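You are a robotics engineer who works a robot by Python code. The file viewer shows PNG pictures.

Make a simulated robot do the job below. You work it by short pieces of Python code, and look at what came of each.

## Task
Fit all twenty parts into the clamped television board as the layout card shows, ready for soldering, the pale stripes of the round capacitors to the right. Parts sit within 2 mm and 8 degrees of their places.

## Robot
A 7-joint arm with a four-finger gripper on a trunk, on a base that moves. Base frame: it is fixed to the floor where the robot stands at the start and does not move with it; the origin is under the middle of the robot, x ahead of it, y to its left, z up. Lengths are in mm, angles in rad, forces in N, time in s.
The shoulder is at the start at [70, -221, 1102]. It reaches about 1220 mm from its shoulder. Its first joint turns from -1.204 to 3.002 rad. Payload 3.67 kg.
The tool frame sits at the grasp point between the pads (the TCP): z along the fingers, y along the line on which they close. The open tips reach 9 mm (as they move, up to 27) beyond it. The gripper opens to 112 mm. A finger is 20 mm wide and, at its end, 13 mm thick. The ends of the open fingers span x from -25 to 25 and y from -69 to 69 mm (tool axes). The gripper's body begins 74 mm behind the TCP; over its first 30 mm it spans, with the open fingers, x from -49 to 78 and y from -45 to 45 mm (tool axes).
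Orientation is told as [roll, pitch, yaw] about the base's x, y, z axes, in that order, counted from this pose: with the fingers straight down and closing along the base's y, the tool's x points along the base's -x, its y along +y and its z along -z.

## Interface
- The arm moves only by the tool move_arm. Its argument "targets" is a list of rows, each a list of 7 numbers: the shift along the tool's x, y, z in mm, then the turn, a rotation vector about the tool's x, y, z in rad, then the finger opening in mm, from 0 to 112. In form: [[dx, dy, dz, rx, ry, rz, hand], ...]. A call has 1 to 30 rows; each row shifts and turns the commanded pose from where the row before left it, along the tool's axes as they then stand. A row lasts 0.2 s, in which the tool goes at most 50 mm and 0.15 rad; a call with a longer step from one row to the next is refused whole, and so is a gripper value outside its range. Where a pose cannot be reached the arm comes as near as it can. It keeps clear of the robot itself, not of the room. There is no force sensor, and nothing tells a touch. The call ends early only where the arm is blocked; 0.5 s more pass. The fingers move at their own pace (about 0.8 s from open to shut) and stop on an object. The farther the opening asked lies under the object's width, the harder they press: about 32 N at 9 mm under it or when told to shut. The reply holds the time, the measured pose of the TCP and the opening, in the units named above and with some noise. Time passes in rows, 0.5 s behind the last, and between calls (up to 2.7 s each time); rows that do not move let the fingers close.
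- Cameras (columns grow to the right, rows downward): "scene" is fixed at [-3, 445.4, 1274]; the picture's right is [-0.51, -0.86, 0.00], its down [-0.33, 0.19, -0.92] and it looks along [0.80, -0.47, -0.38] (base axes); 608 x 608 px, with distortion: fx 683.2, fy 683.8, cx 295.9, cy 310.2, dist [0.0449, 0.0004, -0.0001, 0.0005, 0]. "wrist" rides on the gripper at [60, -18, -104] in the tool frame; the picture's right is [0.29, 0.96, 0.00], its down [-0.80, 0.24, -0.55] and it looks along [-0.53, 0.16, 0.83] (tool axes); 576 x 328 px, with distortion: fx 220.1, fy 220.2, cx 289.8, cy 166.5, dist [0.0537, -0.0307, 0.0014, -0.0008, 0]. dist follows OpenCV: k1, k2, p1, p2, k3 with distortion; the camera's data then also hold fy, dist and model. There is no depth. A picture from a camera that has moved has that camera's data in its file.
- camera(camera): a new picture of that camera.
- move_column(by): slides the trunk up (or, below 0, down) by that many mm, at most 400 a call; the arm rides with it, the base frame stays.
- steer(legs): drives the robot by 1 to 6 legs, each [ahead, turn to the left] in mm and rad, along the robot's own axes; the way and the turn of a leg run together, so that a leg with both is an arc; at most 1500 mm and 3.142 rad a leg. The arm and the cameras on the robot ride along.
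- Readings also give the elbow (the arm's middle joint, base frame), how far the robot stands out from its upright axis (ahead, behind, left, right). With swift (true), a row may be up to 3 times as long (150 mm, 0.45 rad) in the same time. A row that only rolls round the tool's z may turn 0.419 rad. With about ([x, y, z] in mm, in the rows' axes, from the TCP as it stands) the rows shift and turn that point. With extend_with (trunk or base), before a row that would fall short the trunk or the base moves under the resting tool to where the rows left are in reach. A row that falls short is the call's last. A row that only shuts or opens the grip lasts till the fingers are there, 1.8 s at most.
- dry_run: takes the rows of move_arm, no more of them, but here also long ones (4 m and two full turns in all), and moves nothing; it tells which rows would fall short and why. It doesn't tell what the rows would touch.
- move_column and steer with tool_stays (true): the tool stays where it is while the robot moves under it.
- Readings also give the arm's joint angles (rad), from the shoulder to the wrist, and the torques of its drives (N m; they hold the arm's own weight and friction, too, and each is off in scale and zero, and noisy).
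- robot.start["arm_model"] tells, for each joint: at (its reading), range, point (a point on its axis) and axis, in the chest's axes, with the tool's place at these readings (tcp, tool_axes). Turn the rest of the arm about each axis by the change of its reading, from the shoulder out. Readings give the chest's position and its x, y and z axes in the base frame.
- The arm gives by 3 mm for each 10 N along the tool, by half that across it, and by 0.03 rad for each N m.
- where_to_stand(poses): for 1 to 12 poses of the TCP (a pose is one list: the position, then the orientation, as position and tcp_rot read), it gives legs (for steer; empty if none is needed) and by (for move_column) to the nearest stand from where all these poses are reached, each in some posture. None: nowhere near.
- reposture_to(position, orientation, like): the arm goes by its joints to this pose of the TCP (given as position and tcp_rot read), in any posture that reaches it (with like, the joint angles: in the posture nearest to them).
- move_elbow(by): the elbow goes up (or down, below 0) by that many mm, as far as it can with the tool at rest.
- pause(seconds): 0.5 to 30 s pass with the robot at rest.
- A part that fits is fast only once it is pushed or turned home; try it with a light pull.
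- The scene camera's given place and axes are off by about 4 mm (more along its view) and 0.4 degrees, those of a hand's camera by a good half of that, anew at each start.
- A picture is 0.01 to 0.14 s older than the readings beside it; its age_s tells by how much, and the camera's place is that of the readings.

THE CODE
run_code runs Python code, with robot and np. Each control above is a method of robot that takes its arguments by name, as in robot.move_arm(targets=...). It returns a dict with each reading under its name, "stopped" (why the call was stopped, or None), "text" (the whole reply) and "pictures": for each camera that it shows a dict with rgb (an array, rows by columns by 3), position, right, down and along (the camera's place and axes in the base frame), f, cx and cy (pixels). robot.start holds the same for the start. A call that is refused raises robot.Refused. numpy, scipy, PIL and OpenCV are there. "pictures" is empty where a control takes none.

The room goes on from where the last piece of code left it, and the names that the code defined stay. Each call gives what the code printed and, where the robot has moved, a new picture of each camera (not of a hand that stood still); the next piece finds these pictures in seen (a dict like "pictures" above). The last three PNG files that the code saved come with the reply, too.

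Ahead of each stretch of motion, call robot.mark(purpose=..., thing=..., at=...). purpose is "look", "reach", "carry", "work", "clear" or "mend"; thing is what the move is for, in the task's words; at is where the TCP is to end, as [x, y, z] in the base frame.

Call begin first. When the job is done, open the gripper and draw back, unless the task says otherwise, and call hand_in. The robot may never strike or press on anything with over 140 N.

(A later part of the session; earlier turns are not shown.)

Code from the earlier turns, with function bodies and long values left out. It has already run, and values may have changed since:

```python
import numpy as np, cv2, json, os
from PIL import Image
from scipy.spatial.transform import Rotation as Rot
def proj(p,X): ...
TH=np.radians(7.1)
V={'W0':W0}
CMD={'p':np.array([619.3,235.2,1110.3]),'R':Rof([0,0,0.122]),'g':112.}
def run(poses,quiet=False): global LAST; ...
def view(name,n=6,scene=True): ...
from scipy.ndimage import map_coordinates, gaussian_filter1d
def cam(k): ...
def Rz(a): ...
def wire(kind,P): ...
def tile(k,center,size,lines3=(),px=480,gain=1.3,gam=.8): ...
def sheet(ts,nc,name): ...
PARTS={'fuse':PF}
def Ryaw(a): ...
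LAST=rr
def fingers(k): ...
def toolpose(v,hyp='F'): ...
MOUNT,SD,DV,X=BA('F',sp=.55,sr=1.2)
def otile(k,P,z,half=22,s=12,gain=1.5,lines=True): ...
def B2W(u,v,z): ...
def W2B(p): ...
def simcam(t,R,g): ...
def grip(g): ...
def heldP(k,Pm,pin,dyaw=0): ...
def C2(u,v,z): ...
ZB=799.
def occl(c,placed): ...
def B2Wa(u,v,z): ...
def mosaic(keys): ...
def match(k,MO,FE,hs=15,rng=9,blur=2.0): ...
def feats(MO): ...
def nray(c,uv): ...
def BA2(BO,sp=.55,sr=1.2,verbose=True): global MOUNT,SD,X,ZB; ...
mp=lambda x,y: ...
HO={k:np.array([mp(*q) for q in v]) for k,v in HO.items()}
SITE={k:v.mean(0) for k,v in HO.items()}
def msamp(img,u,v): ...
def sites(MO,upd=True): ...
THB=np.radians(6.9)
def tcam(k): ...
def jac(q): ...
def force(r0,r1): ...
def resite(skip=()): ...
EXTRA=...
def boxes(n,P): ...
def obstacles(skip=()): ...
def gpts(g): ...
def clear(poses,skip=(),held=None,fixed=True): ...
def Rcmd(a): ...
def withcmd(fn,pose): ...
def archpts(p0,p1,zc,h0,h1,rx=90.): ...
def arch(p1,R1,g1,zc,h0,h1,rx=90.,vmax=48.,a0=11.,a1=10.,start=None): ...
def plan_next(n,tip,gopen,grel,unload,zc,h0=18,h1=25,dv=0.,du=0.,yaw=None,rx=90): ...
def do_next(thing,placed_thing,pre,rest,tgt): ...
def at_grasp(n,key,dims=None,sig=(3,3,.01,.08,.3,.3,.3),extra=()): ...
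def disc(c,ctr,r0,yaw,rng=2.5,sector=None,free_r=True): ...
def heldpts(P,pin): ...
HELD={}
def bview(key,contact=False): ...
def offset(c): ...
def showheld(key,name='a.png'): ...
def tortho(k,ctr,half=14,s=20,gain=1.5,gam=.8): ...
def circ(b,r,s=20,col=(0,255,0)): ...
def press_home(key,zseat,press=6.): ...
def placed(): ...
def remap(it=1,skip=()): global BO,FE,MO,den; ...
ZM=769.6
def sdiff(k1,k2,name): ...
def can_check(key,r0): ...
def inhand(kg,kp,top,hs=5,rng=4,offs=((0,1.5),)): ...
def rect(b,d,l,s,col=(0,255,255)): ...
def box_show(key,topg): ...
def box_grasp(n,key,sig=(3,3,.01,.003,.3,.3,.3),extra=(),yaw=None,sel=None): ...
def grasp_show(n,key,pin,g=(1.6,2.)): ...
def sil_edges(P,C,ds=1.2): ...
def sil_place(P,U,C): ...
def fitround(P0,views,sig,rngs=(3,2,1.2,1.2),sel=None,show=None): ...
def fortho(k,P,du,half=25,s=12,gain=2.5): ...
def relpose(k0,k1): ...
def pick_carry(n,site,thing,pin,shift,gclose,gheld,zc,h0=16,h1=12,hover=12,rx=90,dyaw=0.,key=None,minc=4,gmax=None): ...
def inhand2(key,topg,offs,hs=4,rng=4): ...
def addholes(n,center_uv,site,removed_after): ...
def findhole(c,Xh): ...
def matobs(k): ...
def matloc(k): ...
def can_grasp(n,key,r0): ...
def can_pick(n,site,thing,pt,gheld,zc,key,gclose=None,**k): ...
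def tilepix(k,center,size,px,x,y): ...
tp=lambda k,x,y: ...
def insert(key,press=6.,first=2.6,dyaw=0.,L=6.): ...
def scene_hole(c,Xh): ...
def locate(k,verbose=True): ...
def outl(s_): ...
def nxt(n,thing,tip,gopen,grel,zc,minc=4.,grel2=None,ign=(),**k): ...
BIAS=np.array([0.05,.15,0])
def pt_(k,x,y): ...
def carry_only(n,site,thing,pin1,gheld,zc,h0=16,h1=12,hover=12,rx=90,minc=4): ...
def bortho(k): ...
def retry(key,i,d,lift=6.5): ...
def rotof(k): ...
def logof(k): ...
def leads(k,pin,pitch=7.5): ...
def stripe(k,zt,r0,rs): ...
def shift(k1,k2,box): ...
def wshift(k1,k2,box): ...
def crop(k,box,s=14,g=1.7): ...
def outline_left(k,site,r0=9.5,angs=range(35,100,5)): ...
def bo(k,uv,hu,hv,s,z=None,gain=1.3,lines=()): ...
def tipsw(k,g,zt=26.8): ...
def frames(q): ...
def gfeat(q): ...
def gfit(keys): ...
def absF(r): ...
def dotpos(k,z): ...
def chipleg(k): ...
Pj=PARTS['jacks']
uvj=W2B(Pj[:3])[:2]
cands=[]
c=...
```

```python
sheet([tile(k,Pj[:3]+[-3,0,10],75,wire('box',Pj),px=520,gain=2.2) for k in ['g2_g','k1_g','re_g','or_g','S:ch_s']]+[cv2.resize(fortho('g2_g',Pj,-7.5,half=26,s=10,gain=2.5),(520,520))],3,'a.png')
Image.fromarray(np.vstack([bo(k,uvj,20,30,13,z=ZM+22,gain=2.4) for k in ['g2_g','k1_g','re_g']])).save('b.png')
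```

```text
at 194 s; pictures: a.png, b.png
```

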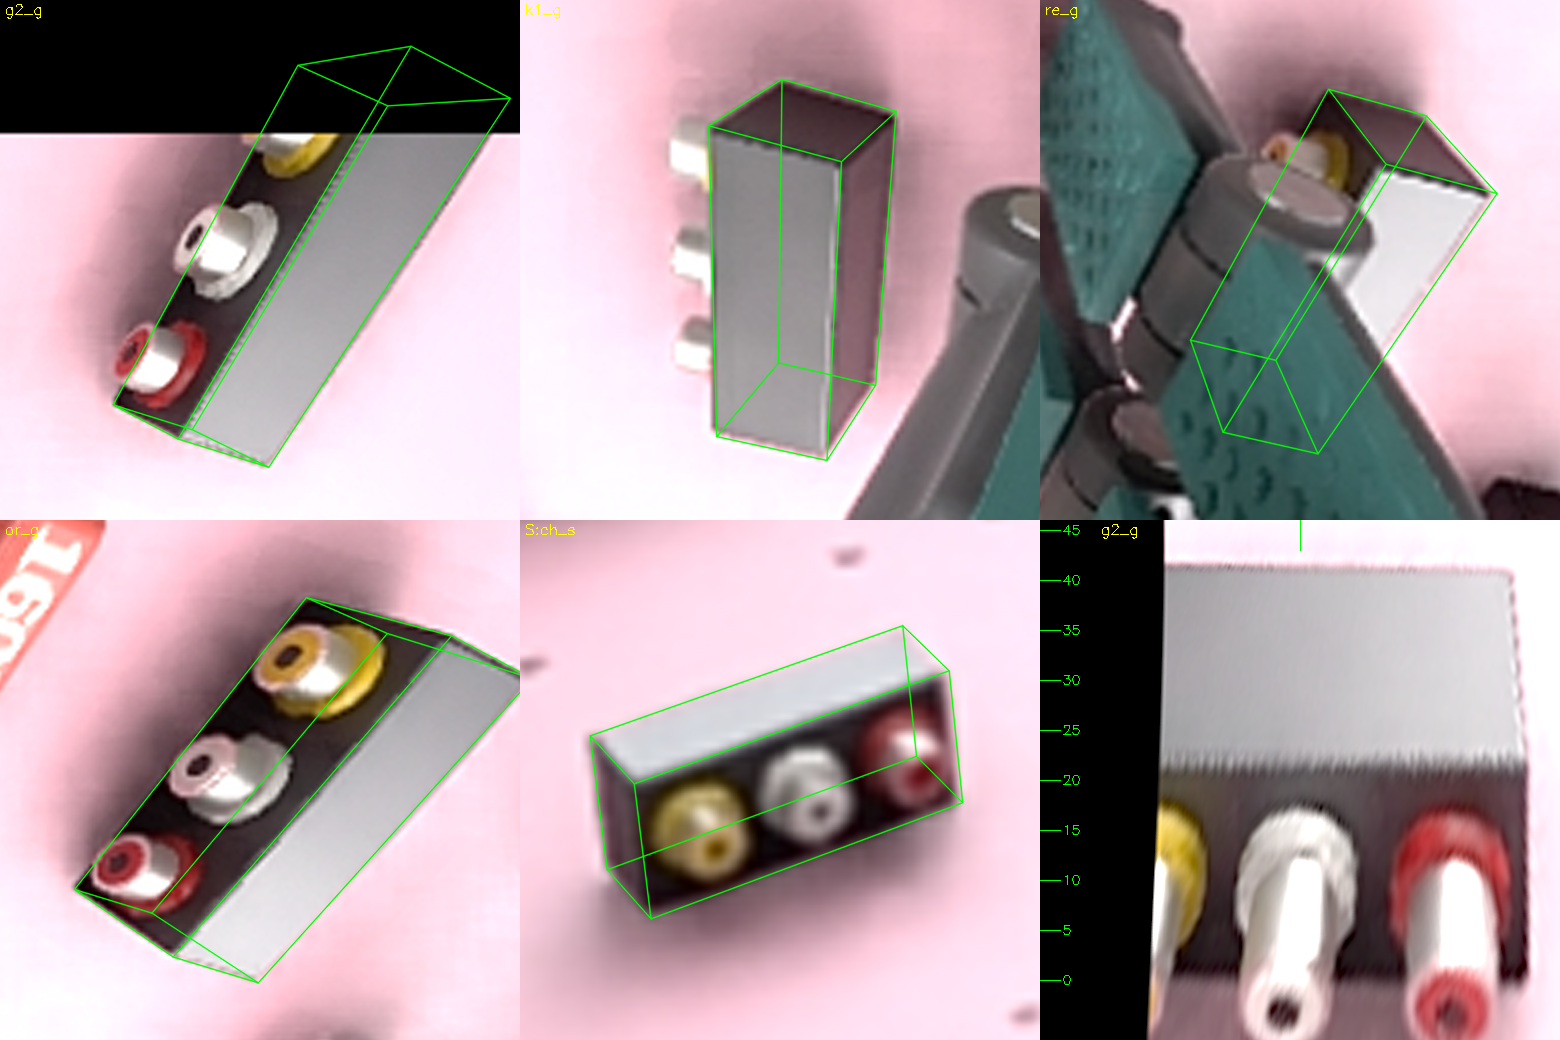

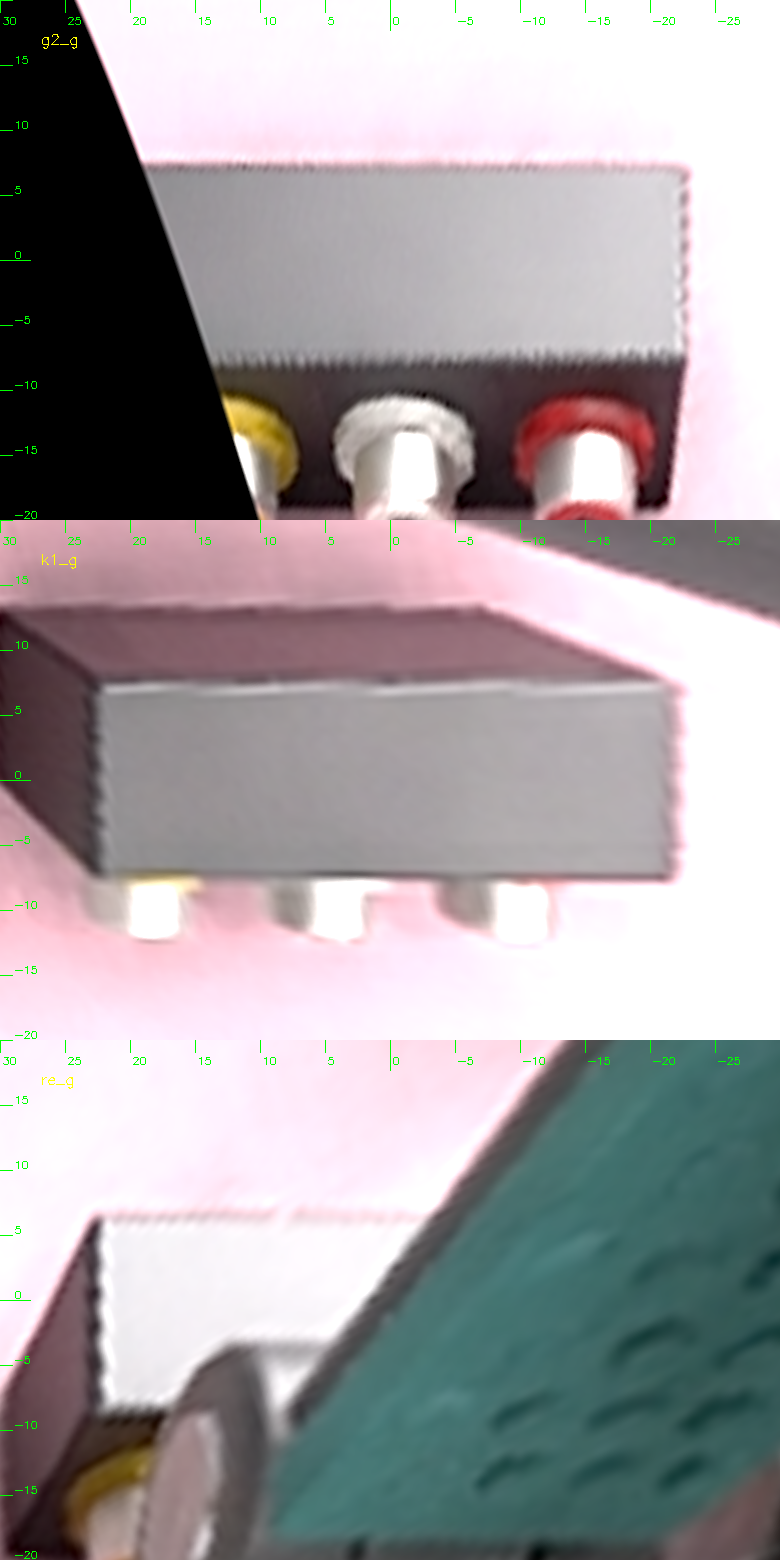

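```python
PARTS['jacks']=np.r_[B2W(uvj[0]-.2,uvj[1]+.1,ZM),THB,15.,45.,22.]; EXTRA['jacks']=[(-11.5,0,5,8,42,18)]
HELD['unload']=5.8
ok=nxt('jacks','AV jack block',5,36,22,866,h0=16,h1=24,dv=.8,du=-4.2)
if ok:
    view('ja_g'); c=matloc('ja_g'); pin=c['Rt'].T@(PARTS['jacks'][:3]-c['t']); print(pin,c['t']-CMD['p'],Rot.from_matrix(c['Rt']@Ryaw(THB).T).as_rotvec()*1e3); grasp_show('jacks','ja_g',pin,g=(2.2,2.6))
```

```text
13 rows; clearances {'chip': 2.5, 'board': 2.6, 'mat': 4.7, 'jacks': 5.8, 'C12': 10.4}
released, opening 21.7
t 197.7 rows 13 pos [774.2, 263.8, 803.2] err [-0.63  1.05  1.4 ] rot err mrad [-2.84  0.41  0.87] grip 36.5 stopped None
matloc ['h_fuse0', 'h_fuse1', 'green1', 'h_red0', 'h_wide0'] [-0.13 -0.23  0.2   0.11  0.17 -0.38]
[-0.3   3.38 32.7 ] [-1.49  0.65  0.49] [-4.24 -1.73 -3.51]
at 198 s; pictures: scene, wrist, a.png
```

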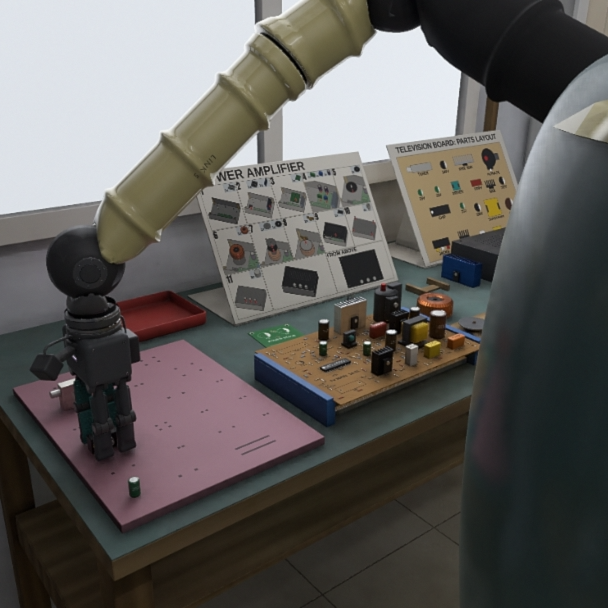

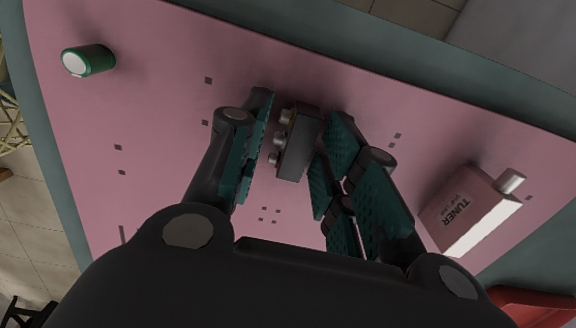

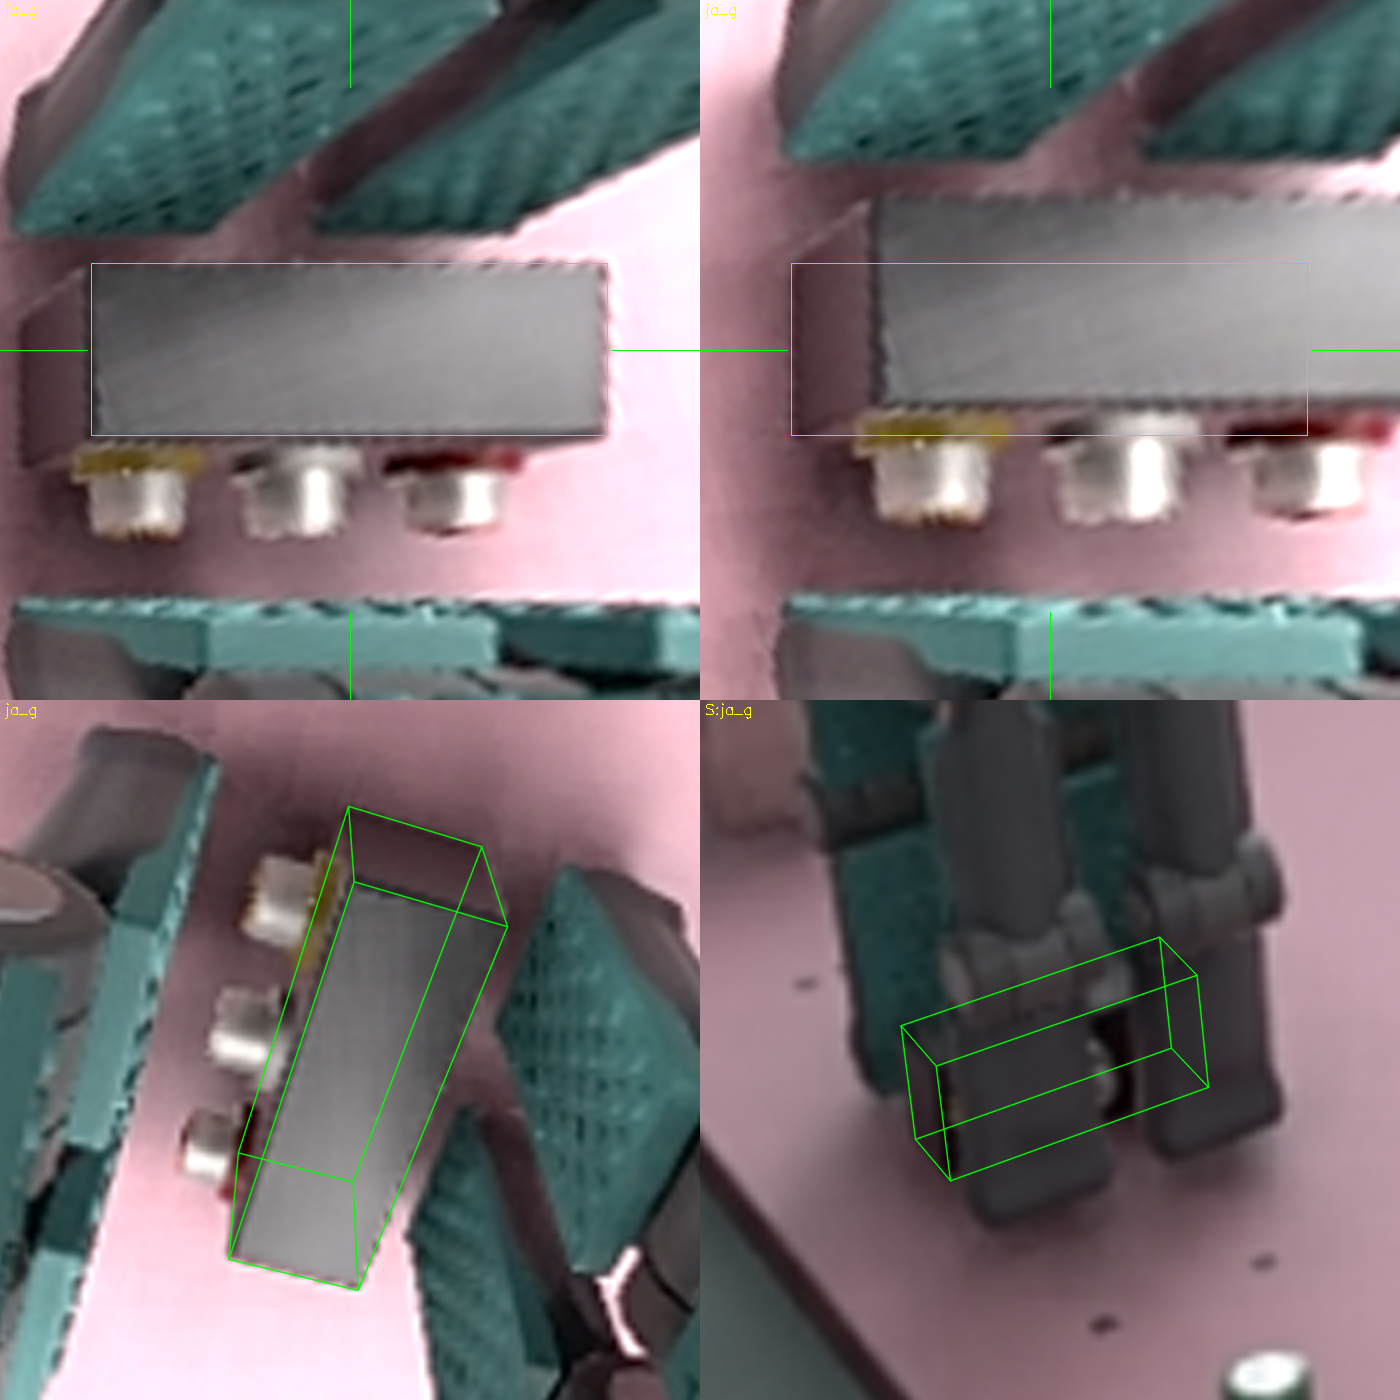

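```python
pin=np.array([-.1,3.4,32.7]); topg=pin-[0,0,22]
ok=pick_carry('jacks','jacks','AV jack block',pin,(0,-.75,0),11,23,868,h0=22,h1=14,key='ja')
if ok:
    c=bview('ja_p'); box_show('ja',topg); print(HELD['pin'])
```

```text
14 rows; clearances {'mat': -1.2, 'board': 3.6}
closed 23.3
moved [-0.82  0.07  0.38  1.92 -0.9   0.12] n 51
pin after closing [-0.32  4.17 33.09]
t 201.6 rows 14 pos [704.1, -70.3, 842.9] err [-2.25  1.74 -0.42] rot err mrad [-2.61 -1.57  0.88] grip 23.3 stopped None
ja_p n 41 rms px 0.47 true-cmd [-2.33  0.62 -0.97] rot [-3.12 -2.55  0.13]
offset [ 0.48  0.72 11.74]
[-0.32  4.17 33.09]
at 202 s; pictures: scene, wrist, a.png
```

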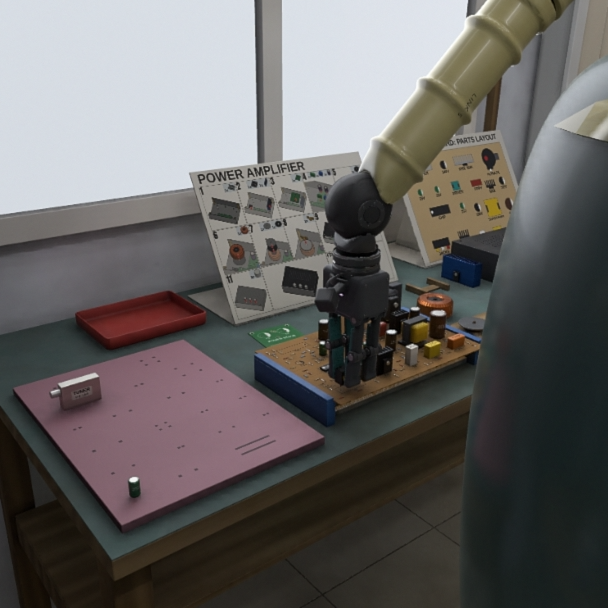

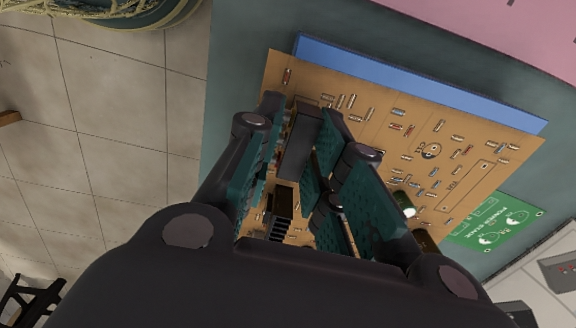

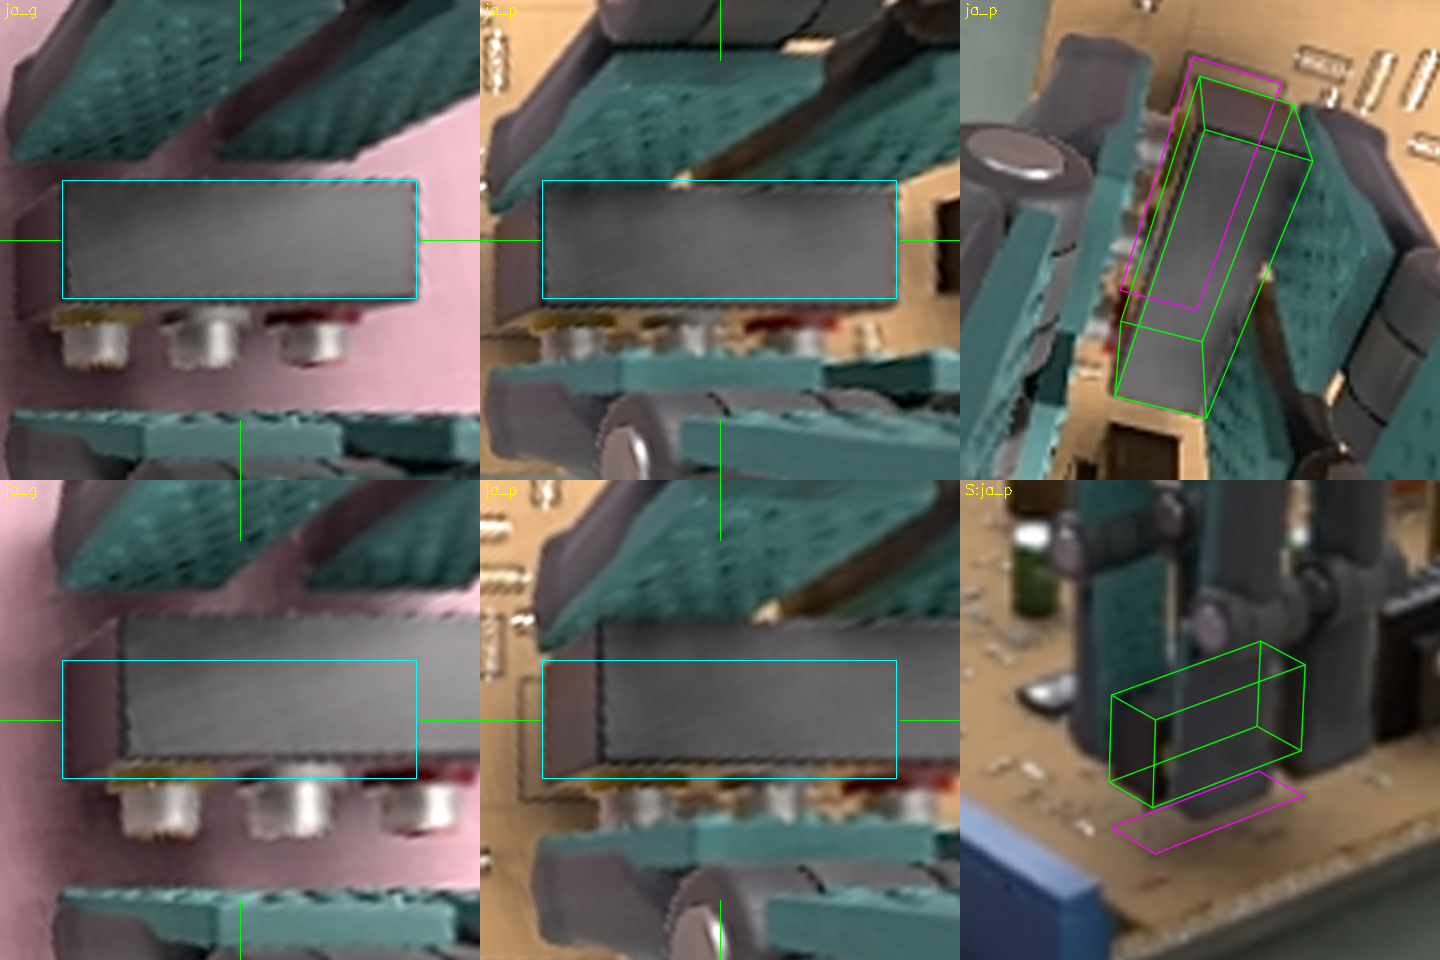

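```python
def edgeprof(k,ctr,axis,t0,band,rng=2.):
    """strongest edge near t0 along tool axis (0:x,1:y), averaged over band in the other axis; relative to ctr"""
    c=tcam(k); ts=np.arange(t0-rng,t0+rng,.04); bs=np.linspace(*band,25); G=np.zeros((len(ts),len(bs),3))+ctr; G[...,axis]+=ts[:,None]; G[...,1-axis]+=bs[None,:]; u=proj(c,G)
    pr=np.array([map_coordinates(c['rgb'][...,j],[u[...,1],u[...,0]],order=1).mean(1) for j in range(3)]); pr=np.log(pr+4); d=np.linalg.norm(gaussian_filter1d(pr,6,axis=1,order=1,mode='nearest'),axis=0); return round(float(ts[d.argmax()]),2)
top=HELD['pin']-[0,0,22]
for k,t in [('ja_g',topg),('ja_c',top),('ja_p',top)]:
    b=t+[0,0,22]
    print(k,'left',edgeprof(k,t,0,22.5,(-5,5)),'right',edgeprof(k,t,0,-22.5,(-5,5)),'back',edgeprof(k,t,1,7.5,(-20,-8)),edgeprof(k,t,1,7.5,(8,20)),'front',edgeprof(k,t,1,-7.5,(-20,-8),1.),edgeprof(k,t,1,-7.5,(8,20),1.),'baseleft',edgeprof(k,b,0,22.5,(-5,3)))
print(inhand2('ja',topg,[(-9,-9.5),(18,-9.8)],hs=4,rng=3))
Image.fromarray(np.vstack([bo(k,SITE['jacks'],11,28,20,gain=1.5,lines=[[h+[1.2,0],h-[1.2,0]] for h in HO['jacks']]+[[h+[0,1.2],h-[0,1.2]] for h in HO['jacks']]) for k in ['ch_p','ch_s']]+[bo('ja_p',SITE['jacks'],11,28,20,gain=2)])).save('a.png')
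```

```text
ja_g left 21.98 right -22.7 back 7.78 7.58 front -7.14 -7.38 baseleft 22.3
ja_c left 23.14 right -22.54 back 6.86 7.1 front -7.82 -7.78 baseleft 22.5
ja_p left 23.1 right -22.58 back 6.98 7.26 front -7.98 -7.9 baseleft 22.46
  centre [-0.33  3.46] q 0.96
  centre [0.92 3.6 ] q 0.93
[0.29 3.53]
at 202 s; pictures: a.png
```

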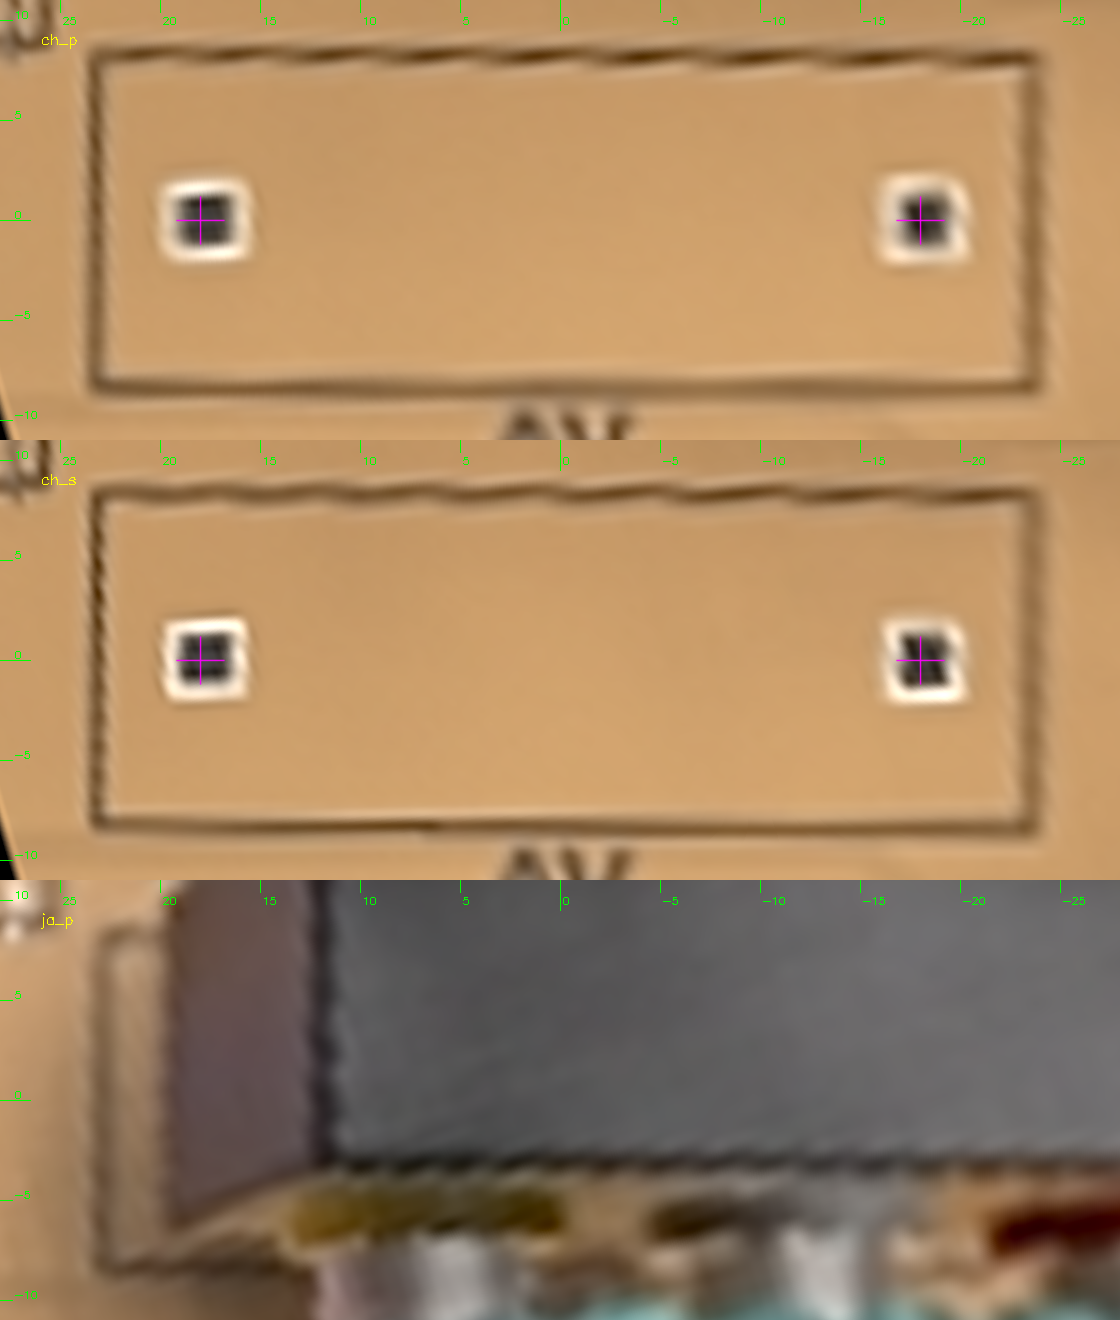

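```python
def insert2(key,ey=.2,first=1.2,press=6.,zin=4.6,dyaw=0.):
    c=cam(key+'_p'); off=offset(c)-BIAS; HELD['rf']=LAST; R_=Rz(dyaw)@CMD['R']; g=CMD['g']; seat=c['t']-Rz(TH)@off
    e=c['t']-CMD['p']; pc=seat-np.r_[-.85+.5*e[0],ey,-.5]; z0=CMD['p'][2]; z1=pc[2]+first
    robot.mark(purpose='carry',thing=HELD['thing'],at=seat.tolist())
    run([(np.r_[pc[:2],z0+(z1-z0)*f],R_,g) for f in (.2,.62,1.)],quiet=True)
    c=bview(key+'_e0',True); o=offset(c); F=absF(LAST)[0]; print('entered: offset',o,'force',F)
    if o[2]<zin: return press_home(key,c['t'][2]-o[2],press)
    print('NOT SURE - stopping'); return False
SITE['jacks']=SITE['jacks']+[0,-.4]; HELD['pin'][:2]=[-.35,3.65]
ok=insert2('ja',ey=.4); print(ok); showheld('ja_s' if 'ja_s' in V else 'ja_e0')
```

```text
ja_e0 n 42 rms px 0.58 true-cmd [-1.98  0.17  1.98] rot [-0.96 -3.71  4.3 ]
entered: offset [0.1  0.   3.68] force [-0.86 -1.23  6.46]
ja_s n 41 rms px 0.59 true-cmd [-1.96  0.44  6.14] rot [ 0.82 -3.13  3.01]
pressed: offset [0.14 0.32 0.14] force [-0.37 -3.41 18.11] grip 23.3
True
at 203 s; pictures: scene, wrist, a.png
```

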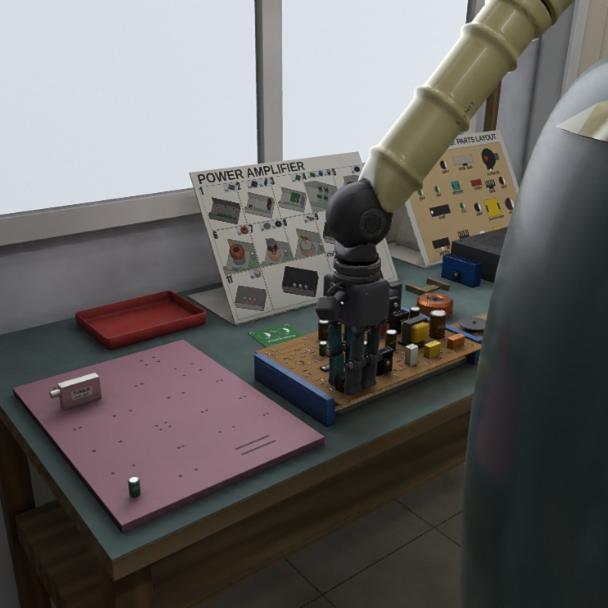

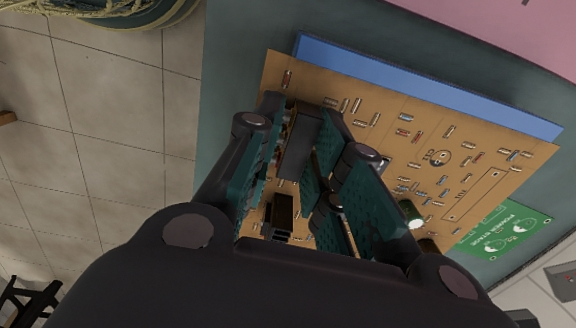

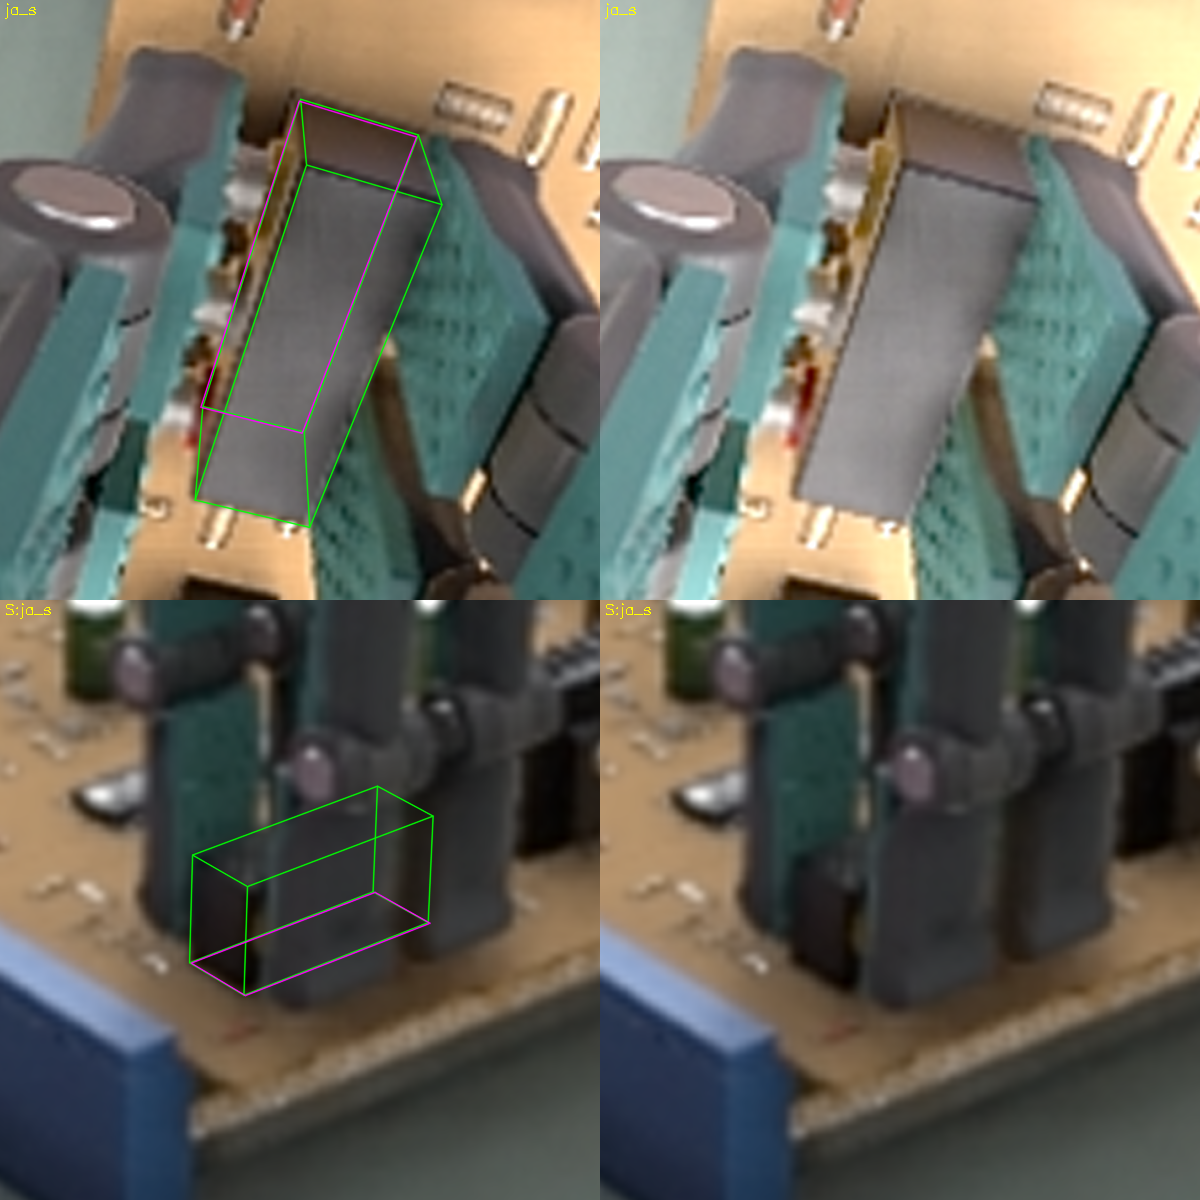

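```python
placed(); addholes('jacks',W2B(HELD['P'][:3])[:2],'jacks','ja_p')
Pt_=PARTS['tuner']; uvt=W2B(Pt_[:3])[:2]; print(uvt,Pt_)
sheet([tile(k,Pt_[:3]+[0,0,18],95,wire('box',Pt_),px=520,gain=1.8) for k in ['wi_g','s1_g','k1_g','ja_g','S:ja_s']]+[cv2.resize(fortho('s1_g',Pt_,-7.5,half=40,s=7,gain=2.),(520,520))],3,'a.png')
Image.fromarray(np.vstack([bo(k,uvt,13,44,13,z=ZM+37.8,gain=1.5) for k in ['wi_g','s1_g','k1_g']]+[bo(k,SITE['tuner'],11,44,13,gain=1.5,lines=[[h+[1.2,0],h-[1.2,0]] for h in HO['tuner']]+[[h+[0,1.2],h-[0,1.2]] for h in HO['tuner']]) for k in ['g2_p','g2_s']])).save('b.png')
```

```text
[167.15 403.34] [906.02 263.9  769.6    0.13  15.34  55.5   37.8 ]
at 203 s; pictures: a.png, b.png
```

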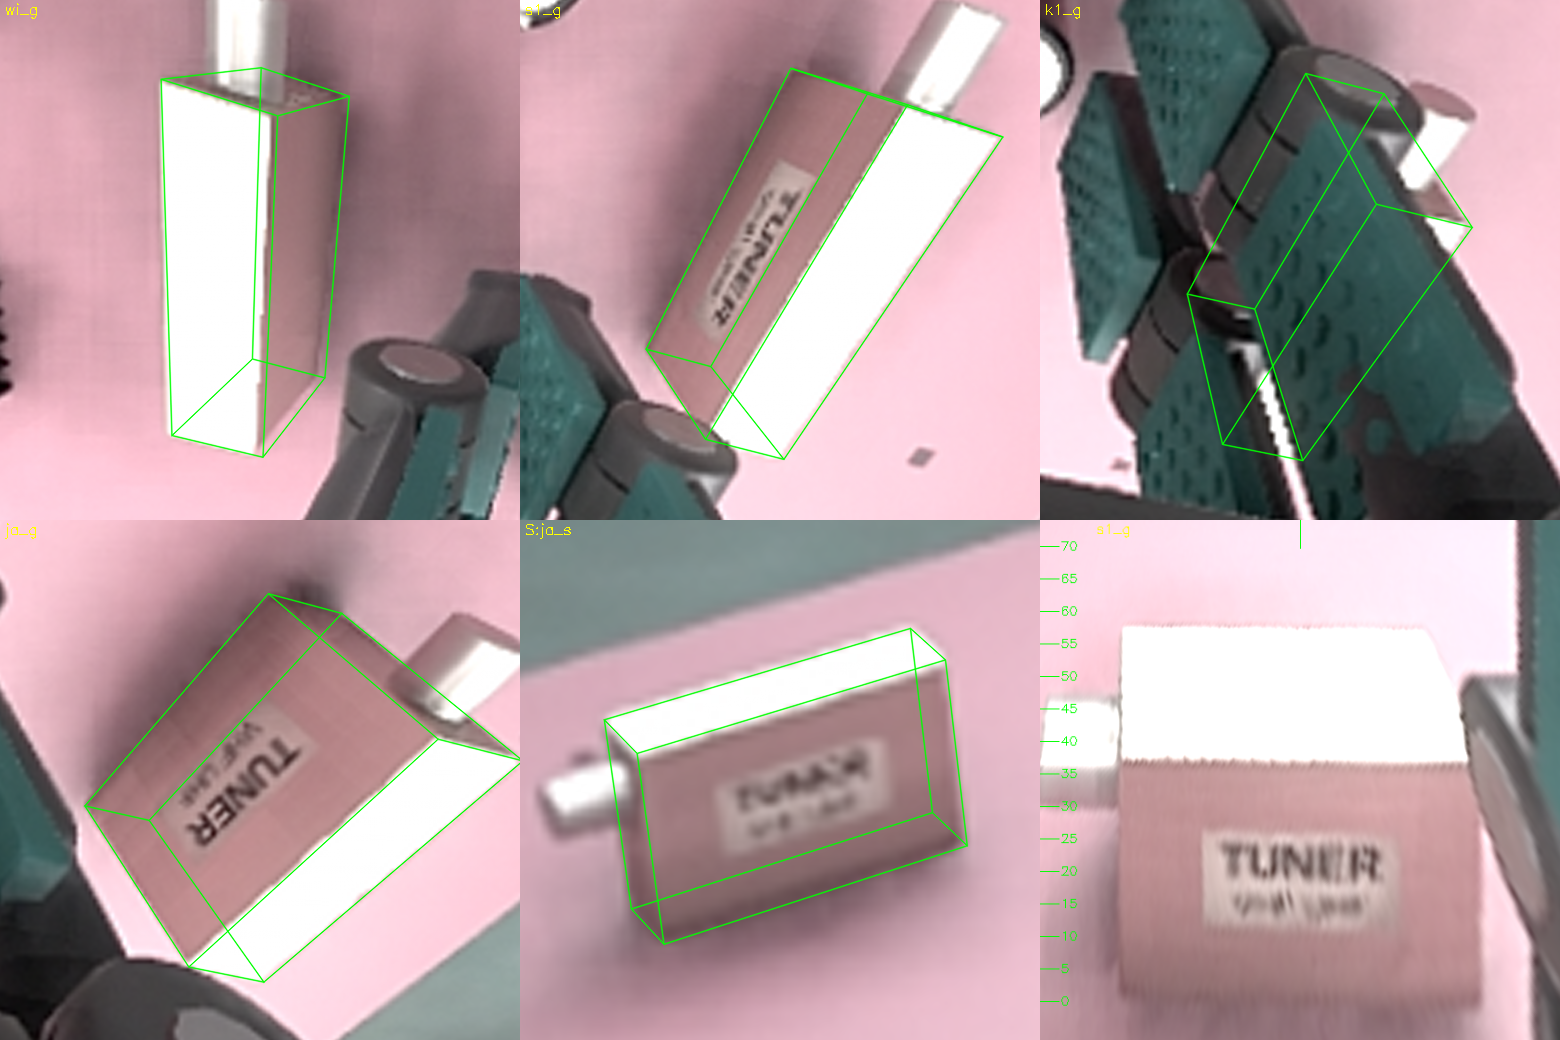

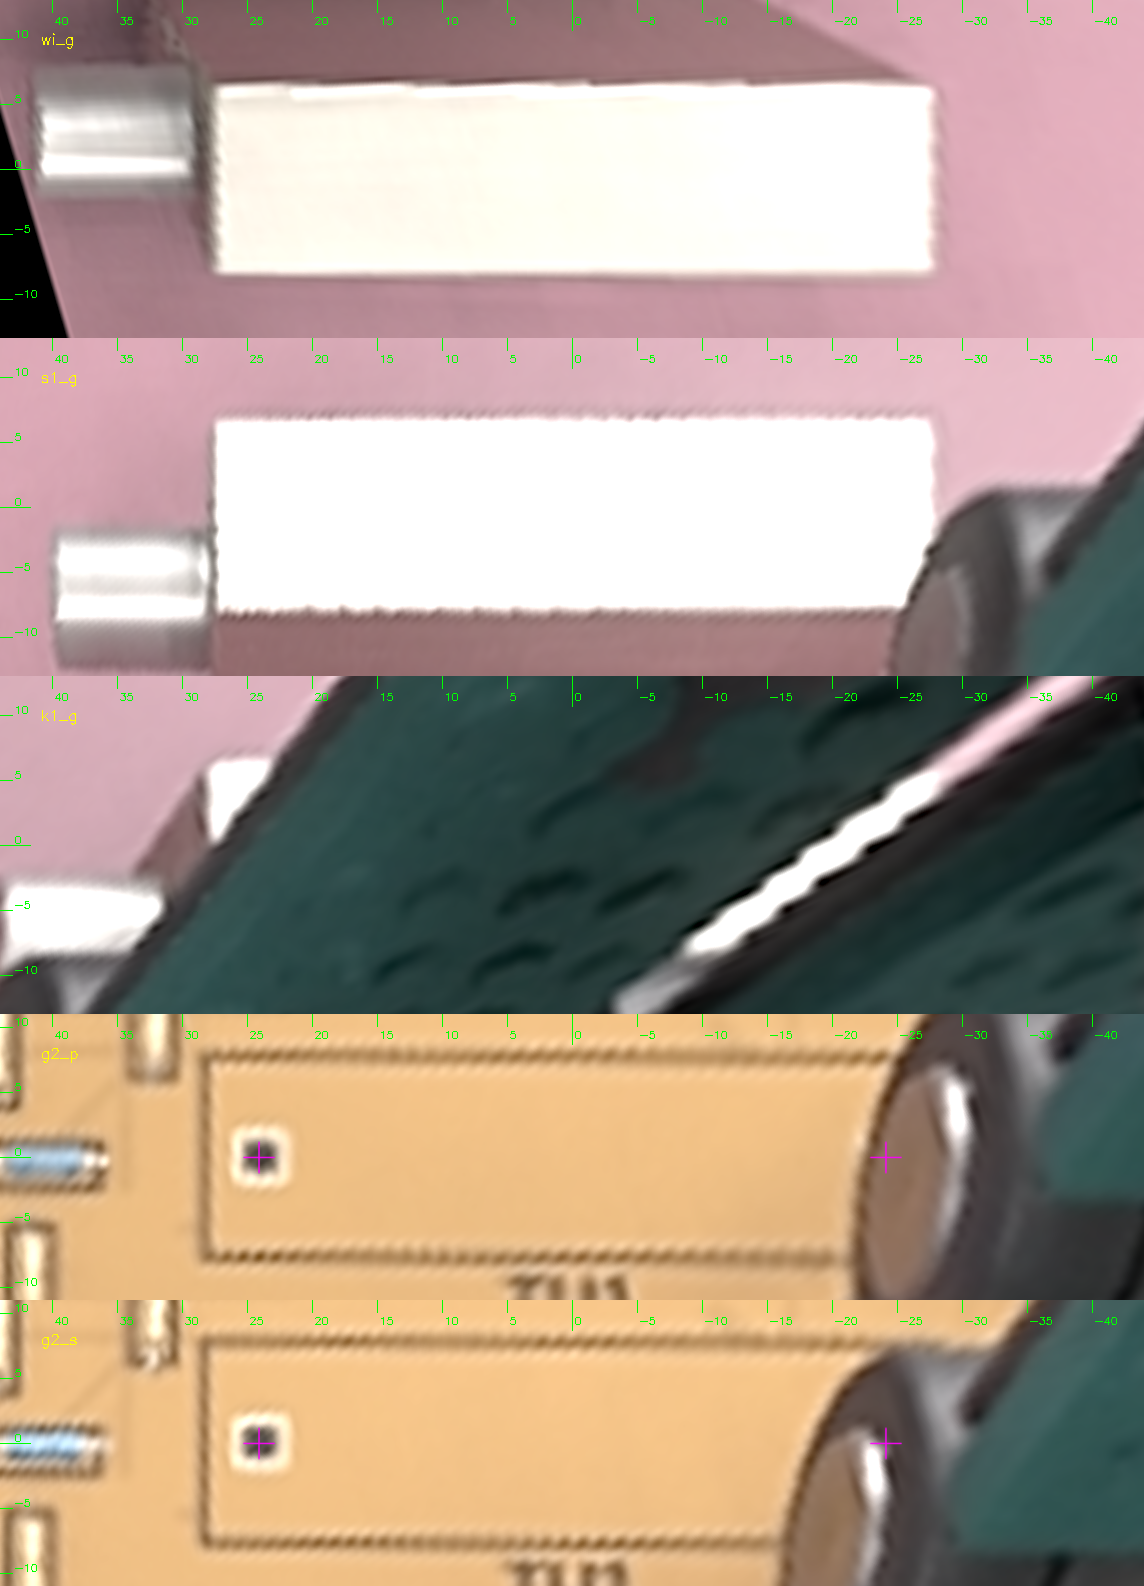

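```python
PARTS['tuner']=np.r_[B2W(uvt[0]-.55,uvt[1]-.1,ZM),THB,14.3,55.,38.]
HELD['unload']=6.1
ok=nxt('tuner','tuner',12,27,31,878,h0=24,h1=32,dv=.8,du=-.3)
if ok:
    view('tu_g'); c=matloc('tu_g'); pin=c['Rt'].T@(PARTS['tuner'][:3]-c['t']); print(pin,c['t']-CMD['p'],Rot.from_matrix(c['Rt']@Ryaw(THB).T).as_rotvec()*1e3); grasp_show('tuner','tu_g',pin,g=(1.3,2.4))
```

```text
15 rows; clearances {'jacks': 3.0, 'tuner': 5.7, 'board': 6.9, 'mat': 11.7}
released, opening 31.3
t 207.5 rows 15 pos [903.7, 262.4, 809.3] err [-3.69 -1.2   0.2 ] rot err mrad [ 0.49 -2.21  3.88] grip 27.2 stopped None
matloc ['h_yellow0', 'h_yellow1', 'h_blk10', 'h_blk11', 'h_green21'] [ 0.34 -0.11  0.08  0.01  0.05 -0.34]
[ 0.52  0.63 38.86] [-2.55 -0.34 -0.64] [-2.88 -2.09  0.2 ]
at 208 s; pictures: scene, wrist, a.png
```

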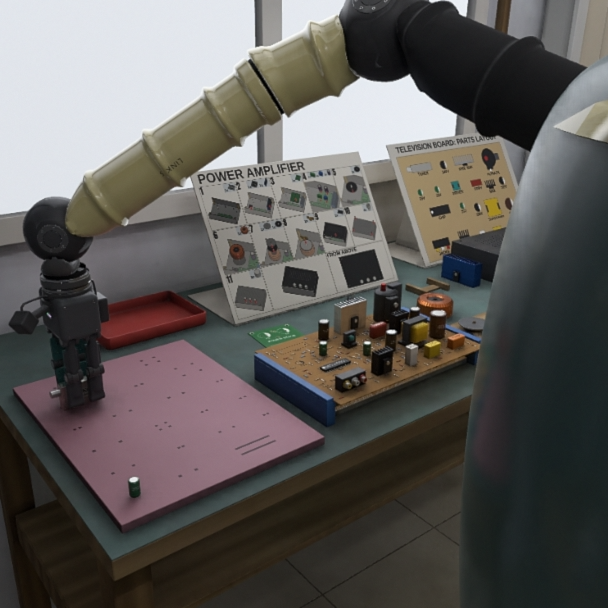

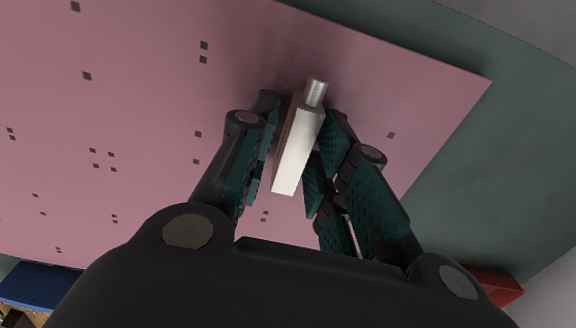

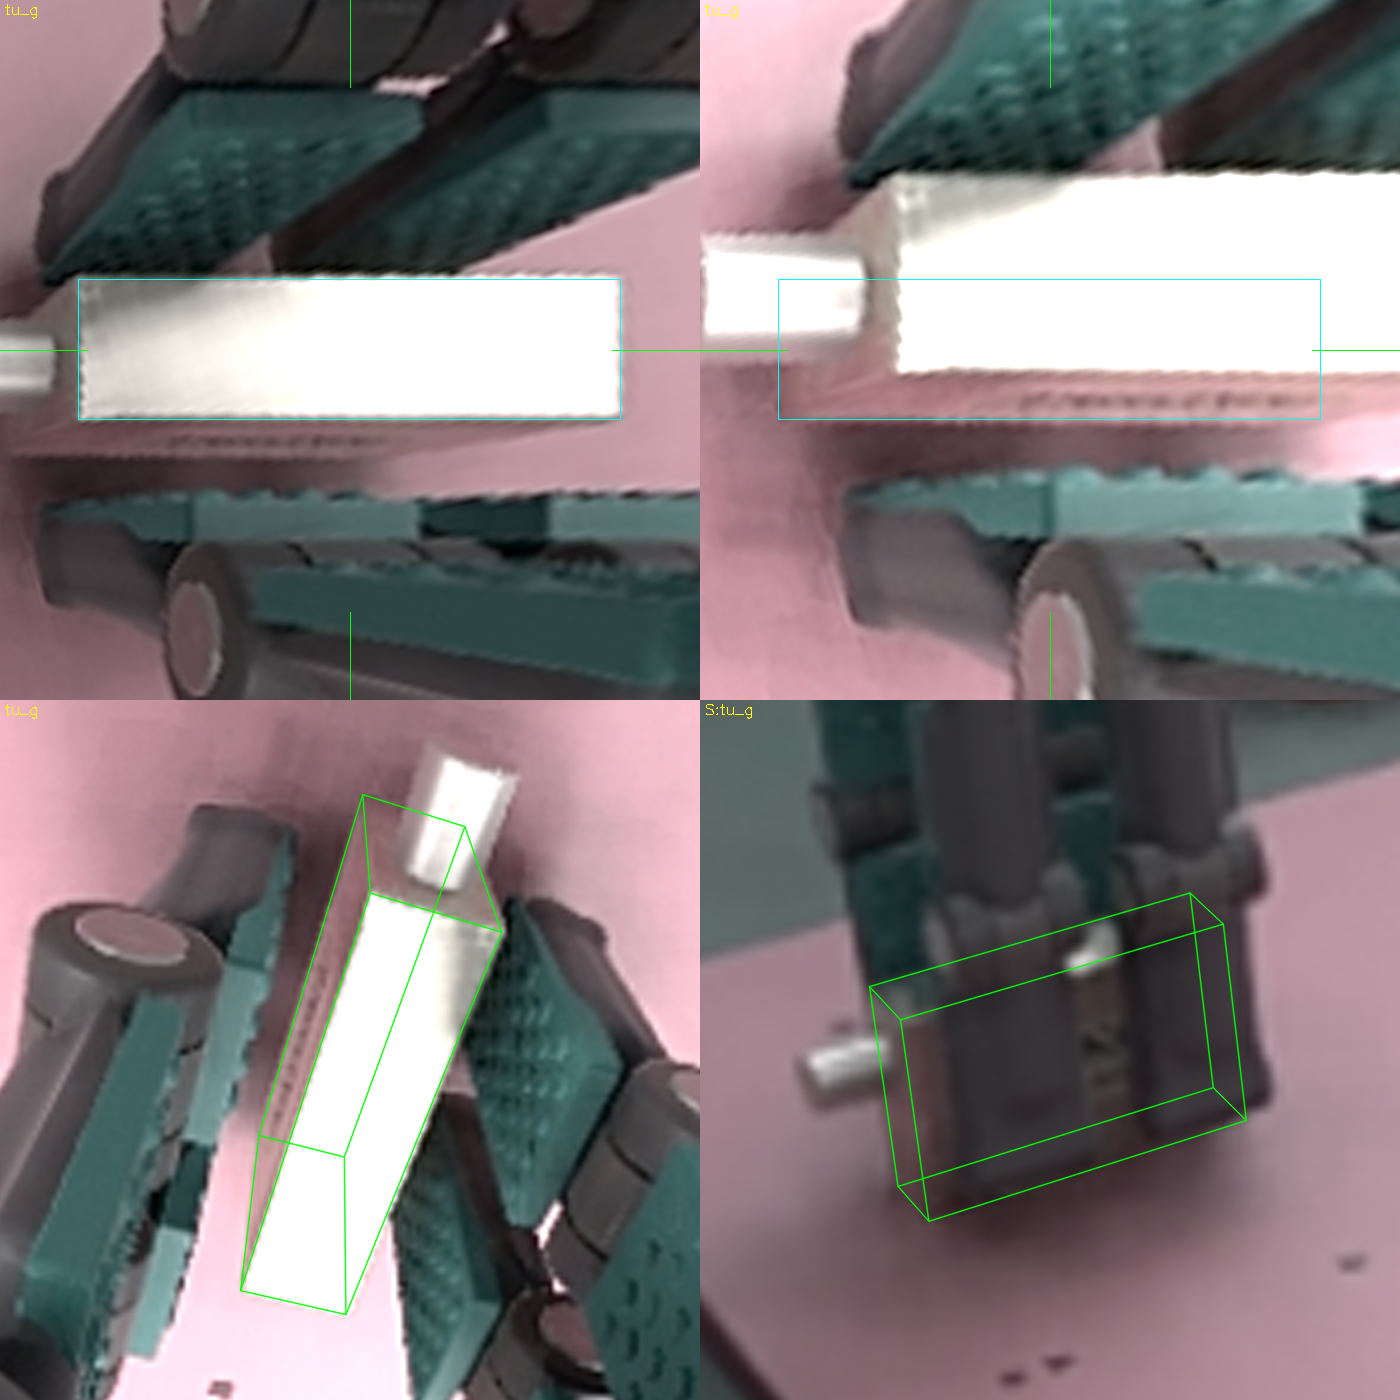

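```python
pin=np.array([.5,.9,38.86]); topg=pin-[0,0,38]
ok=pick_carry('tuner','tuner','tuner',pin,(0,.7,0),3,14.3,880,h0=22,h1=18,key='tu')
if ok:
    c=bview('tu_p'); box_show('tu',topg); print(HELD['pin']); top=HELD['pin']-[0,0,38]
    for k,t in [('tu_g',topg),('tu_c',top),('tu_p',top)]:
        b=t+[0,0,38]
        print(k,'left',edgeprof(k,t,0,27.5,(-6,-3),1.2),'right',edgeprof(k,t,0,-27.5,(-2,5)),'back',edgeprof(k,t,1,7.15,(-22,-10)),edgeprof(k,t,1,7.15,(8,20)),'front',edgeprof(k,t,1,-7.15,(-20,-8),1.),edgeprof(k,t,1,-7.15,(16,26),1.))
```

```text
14 rows; clearances {'mat': -0.1, 'board': 3.6}
closed 15.2
moved [ 0.37 -0.11  0.34 -0.   -0.05  0.13] n 26
pin after closing [ 0.66  0.54 39.2 ]
t 211.6 rows 14 pos [861.0, -67.9, 848.5] err [-1.42 -1.76 -0.93] rot err mrad [ 0.49 -2.21  1.88] grip 15.2 stopped None
tu_p n 60 rms px 0.24 true-cmd [-1.66 -0.57 -0.67] rot [-0.88 -2.97 -0.22]
offset [ 1.03 -0.48 12.04]
[ 0.66  0.54 39.2 ]
tu_g left 27.26 right -27.14 back 7.23 7.27 front -7.15 -7.23
tu_c left 27.1 right -27.38 back 6.83 6.71 front -7.79 -7.71
tu_p left 27.22 right -27.42 back 6.87 6.71 front -7.79 -7.67
at 212 s; pictures: scene, wrist, a.png
```

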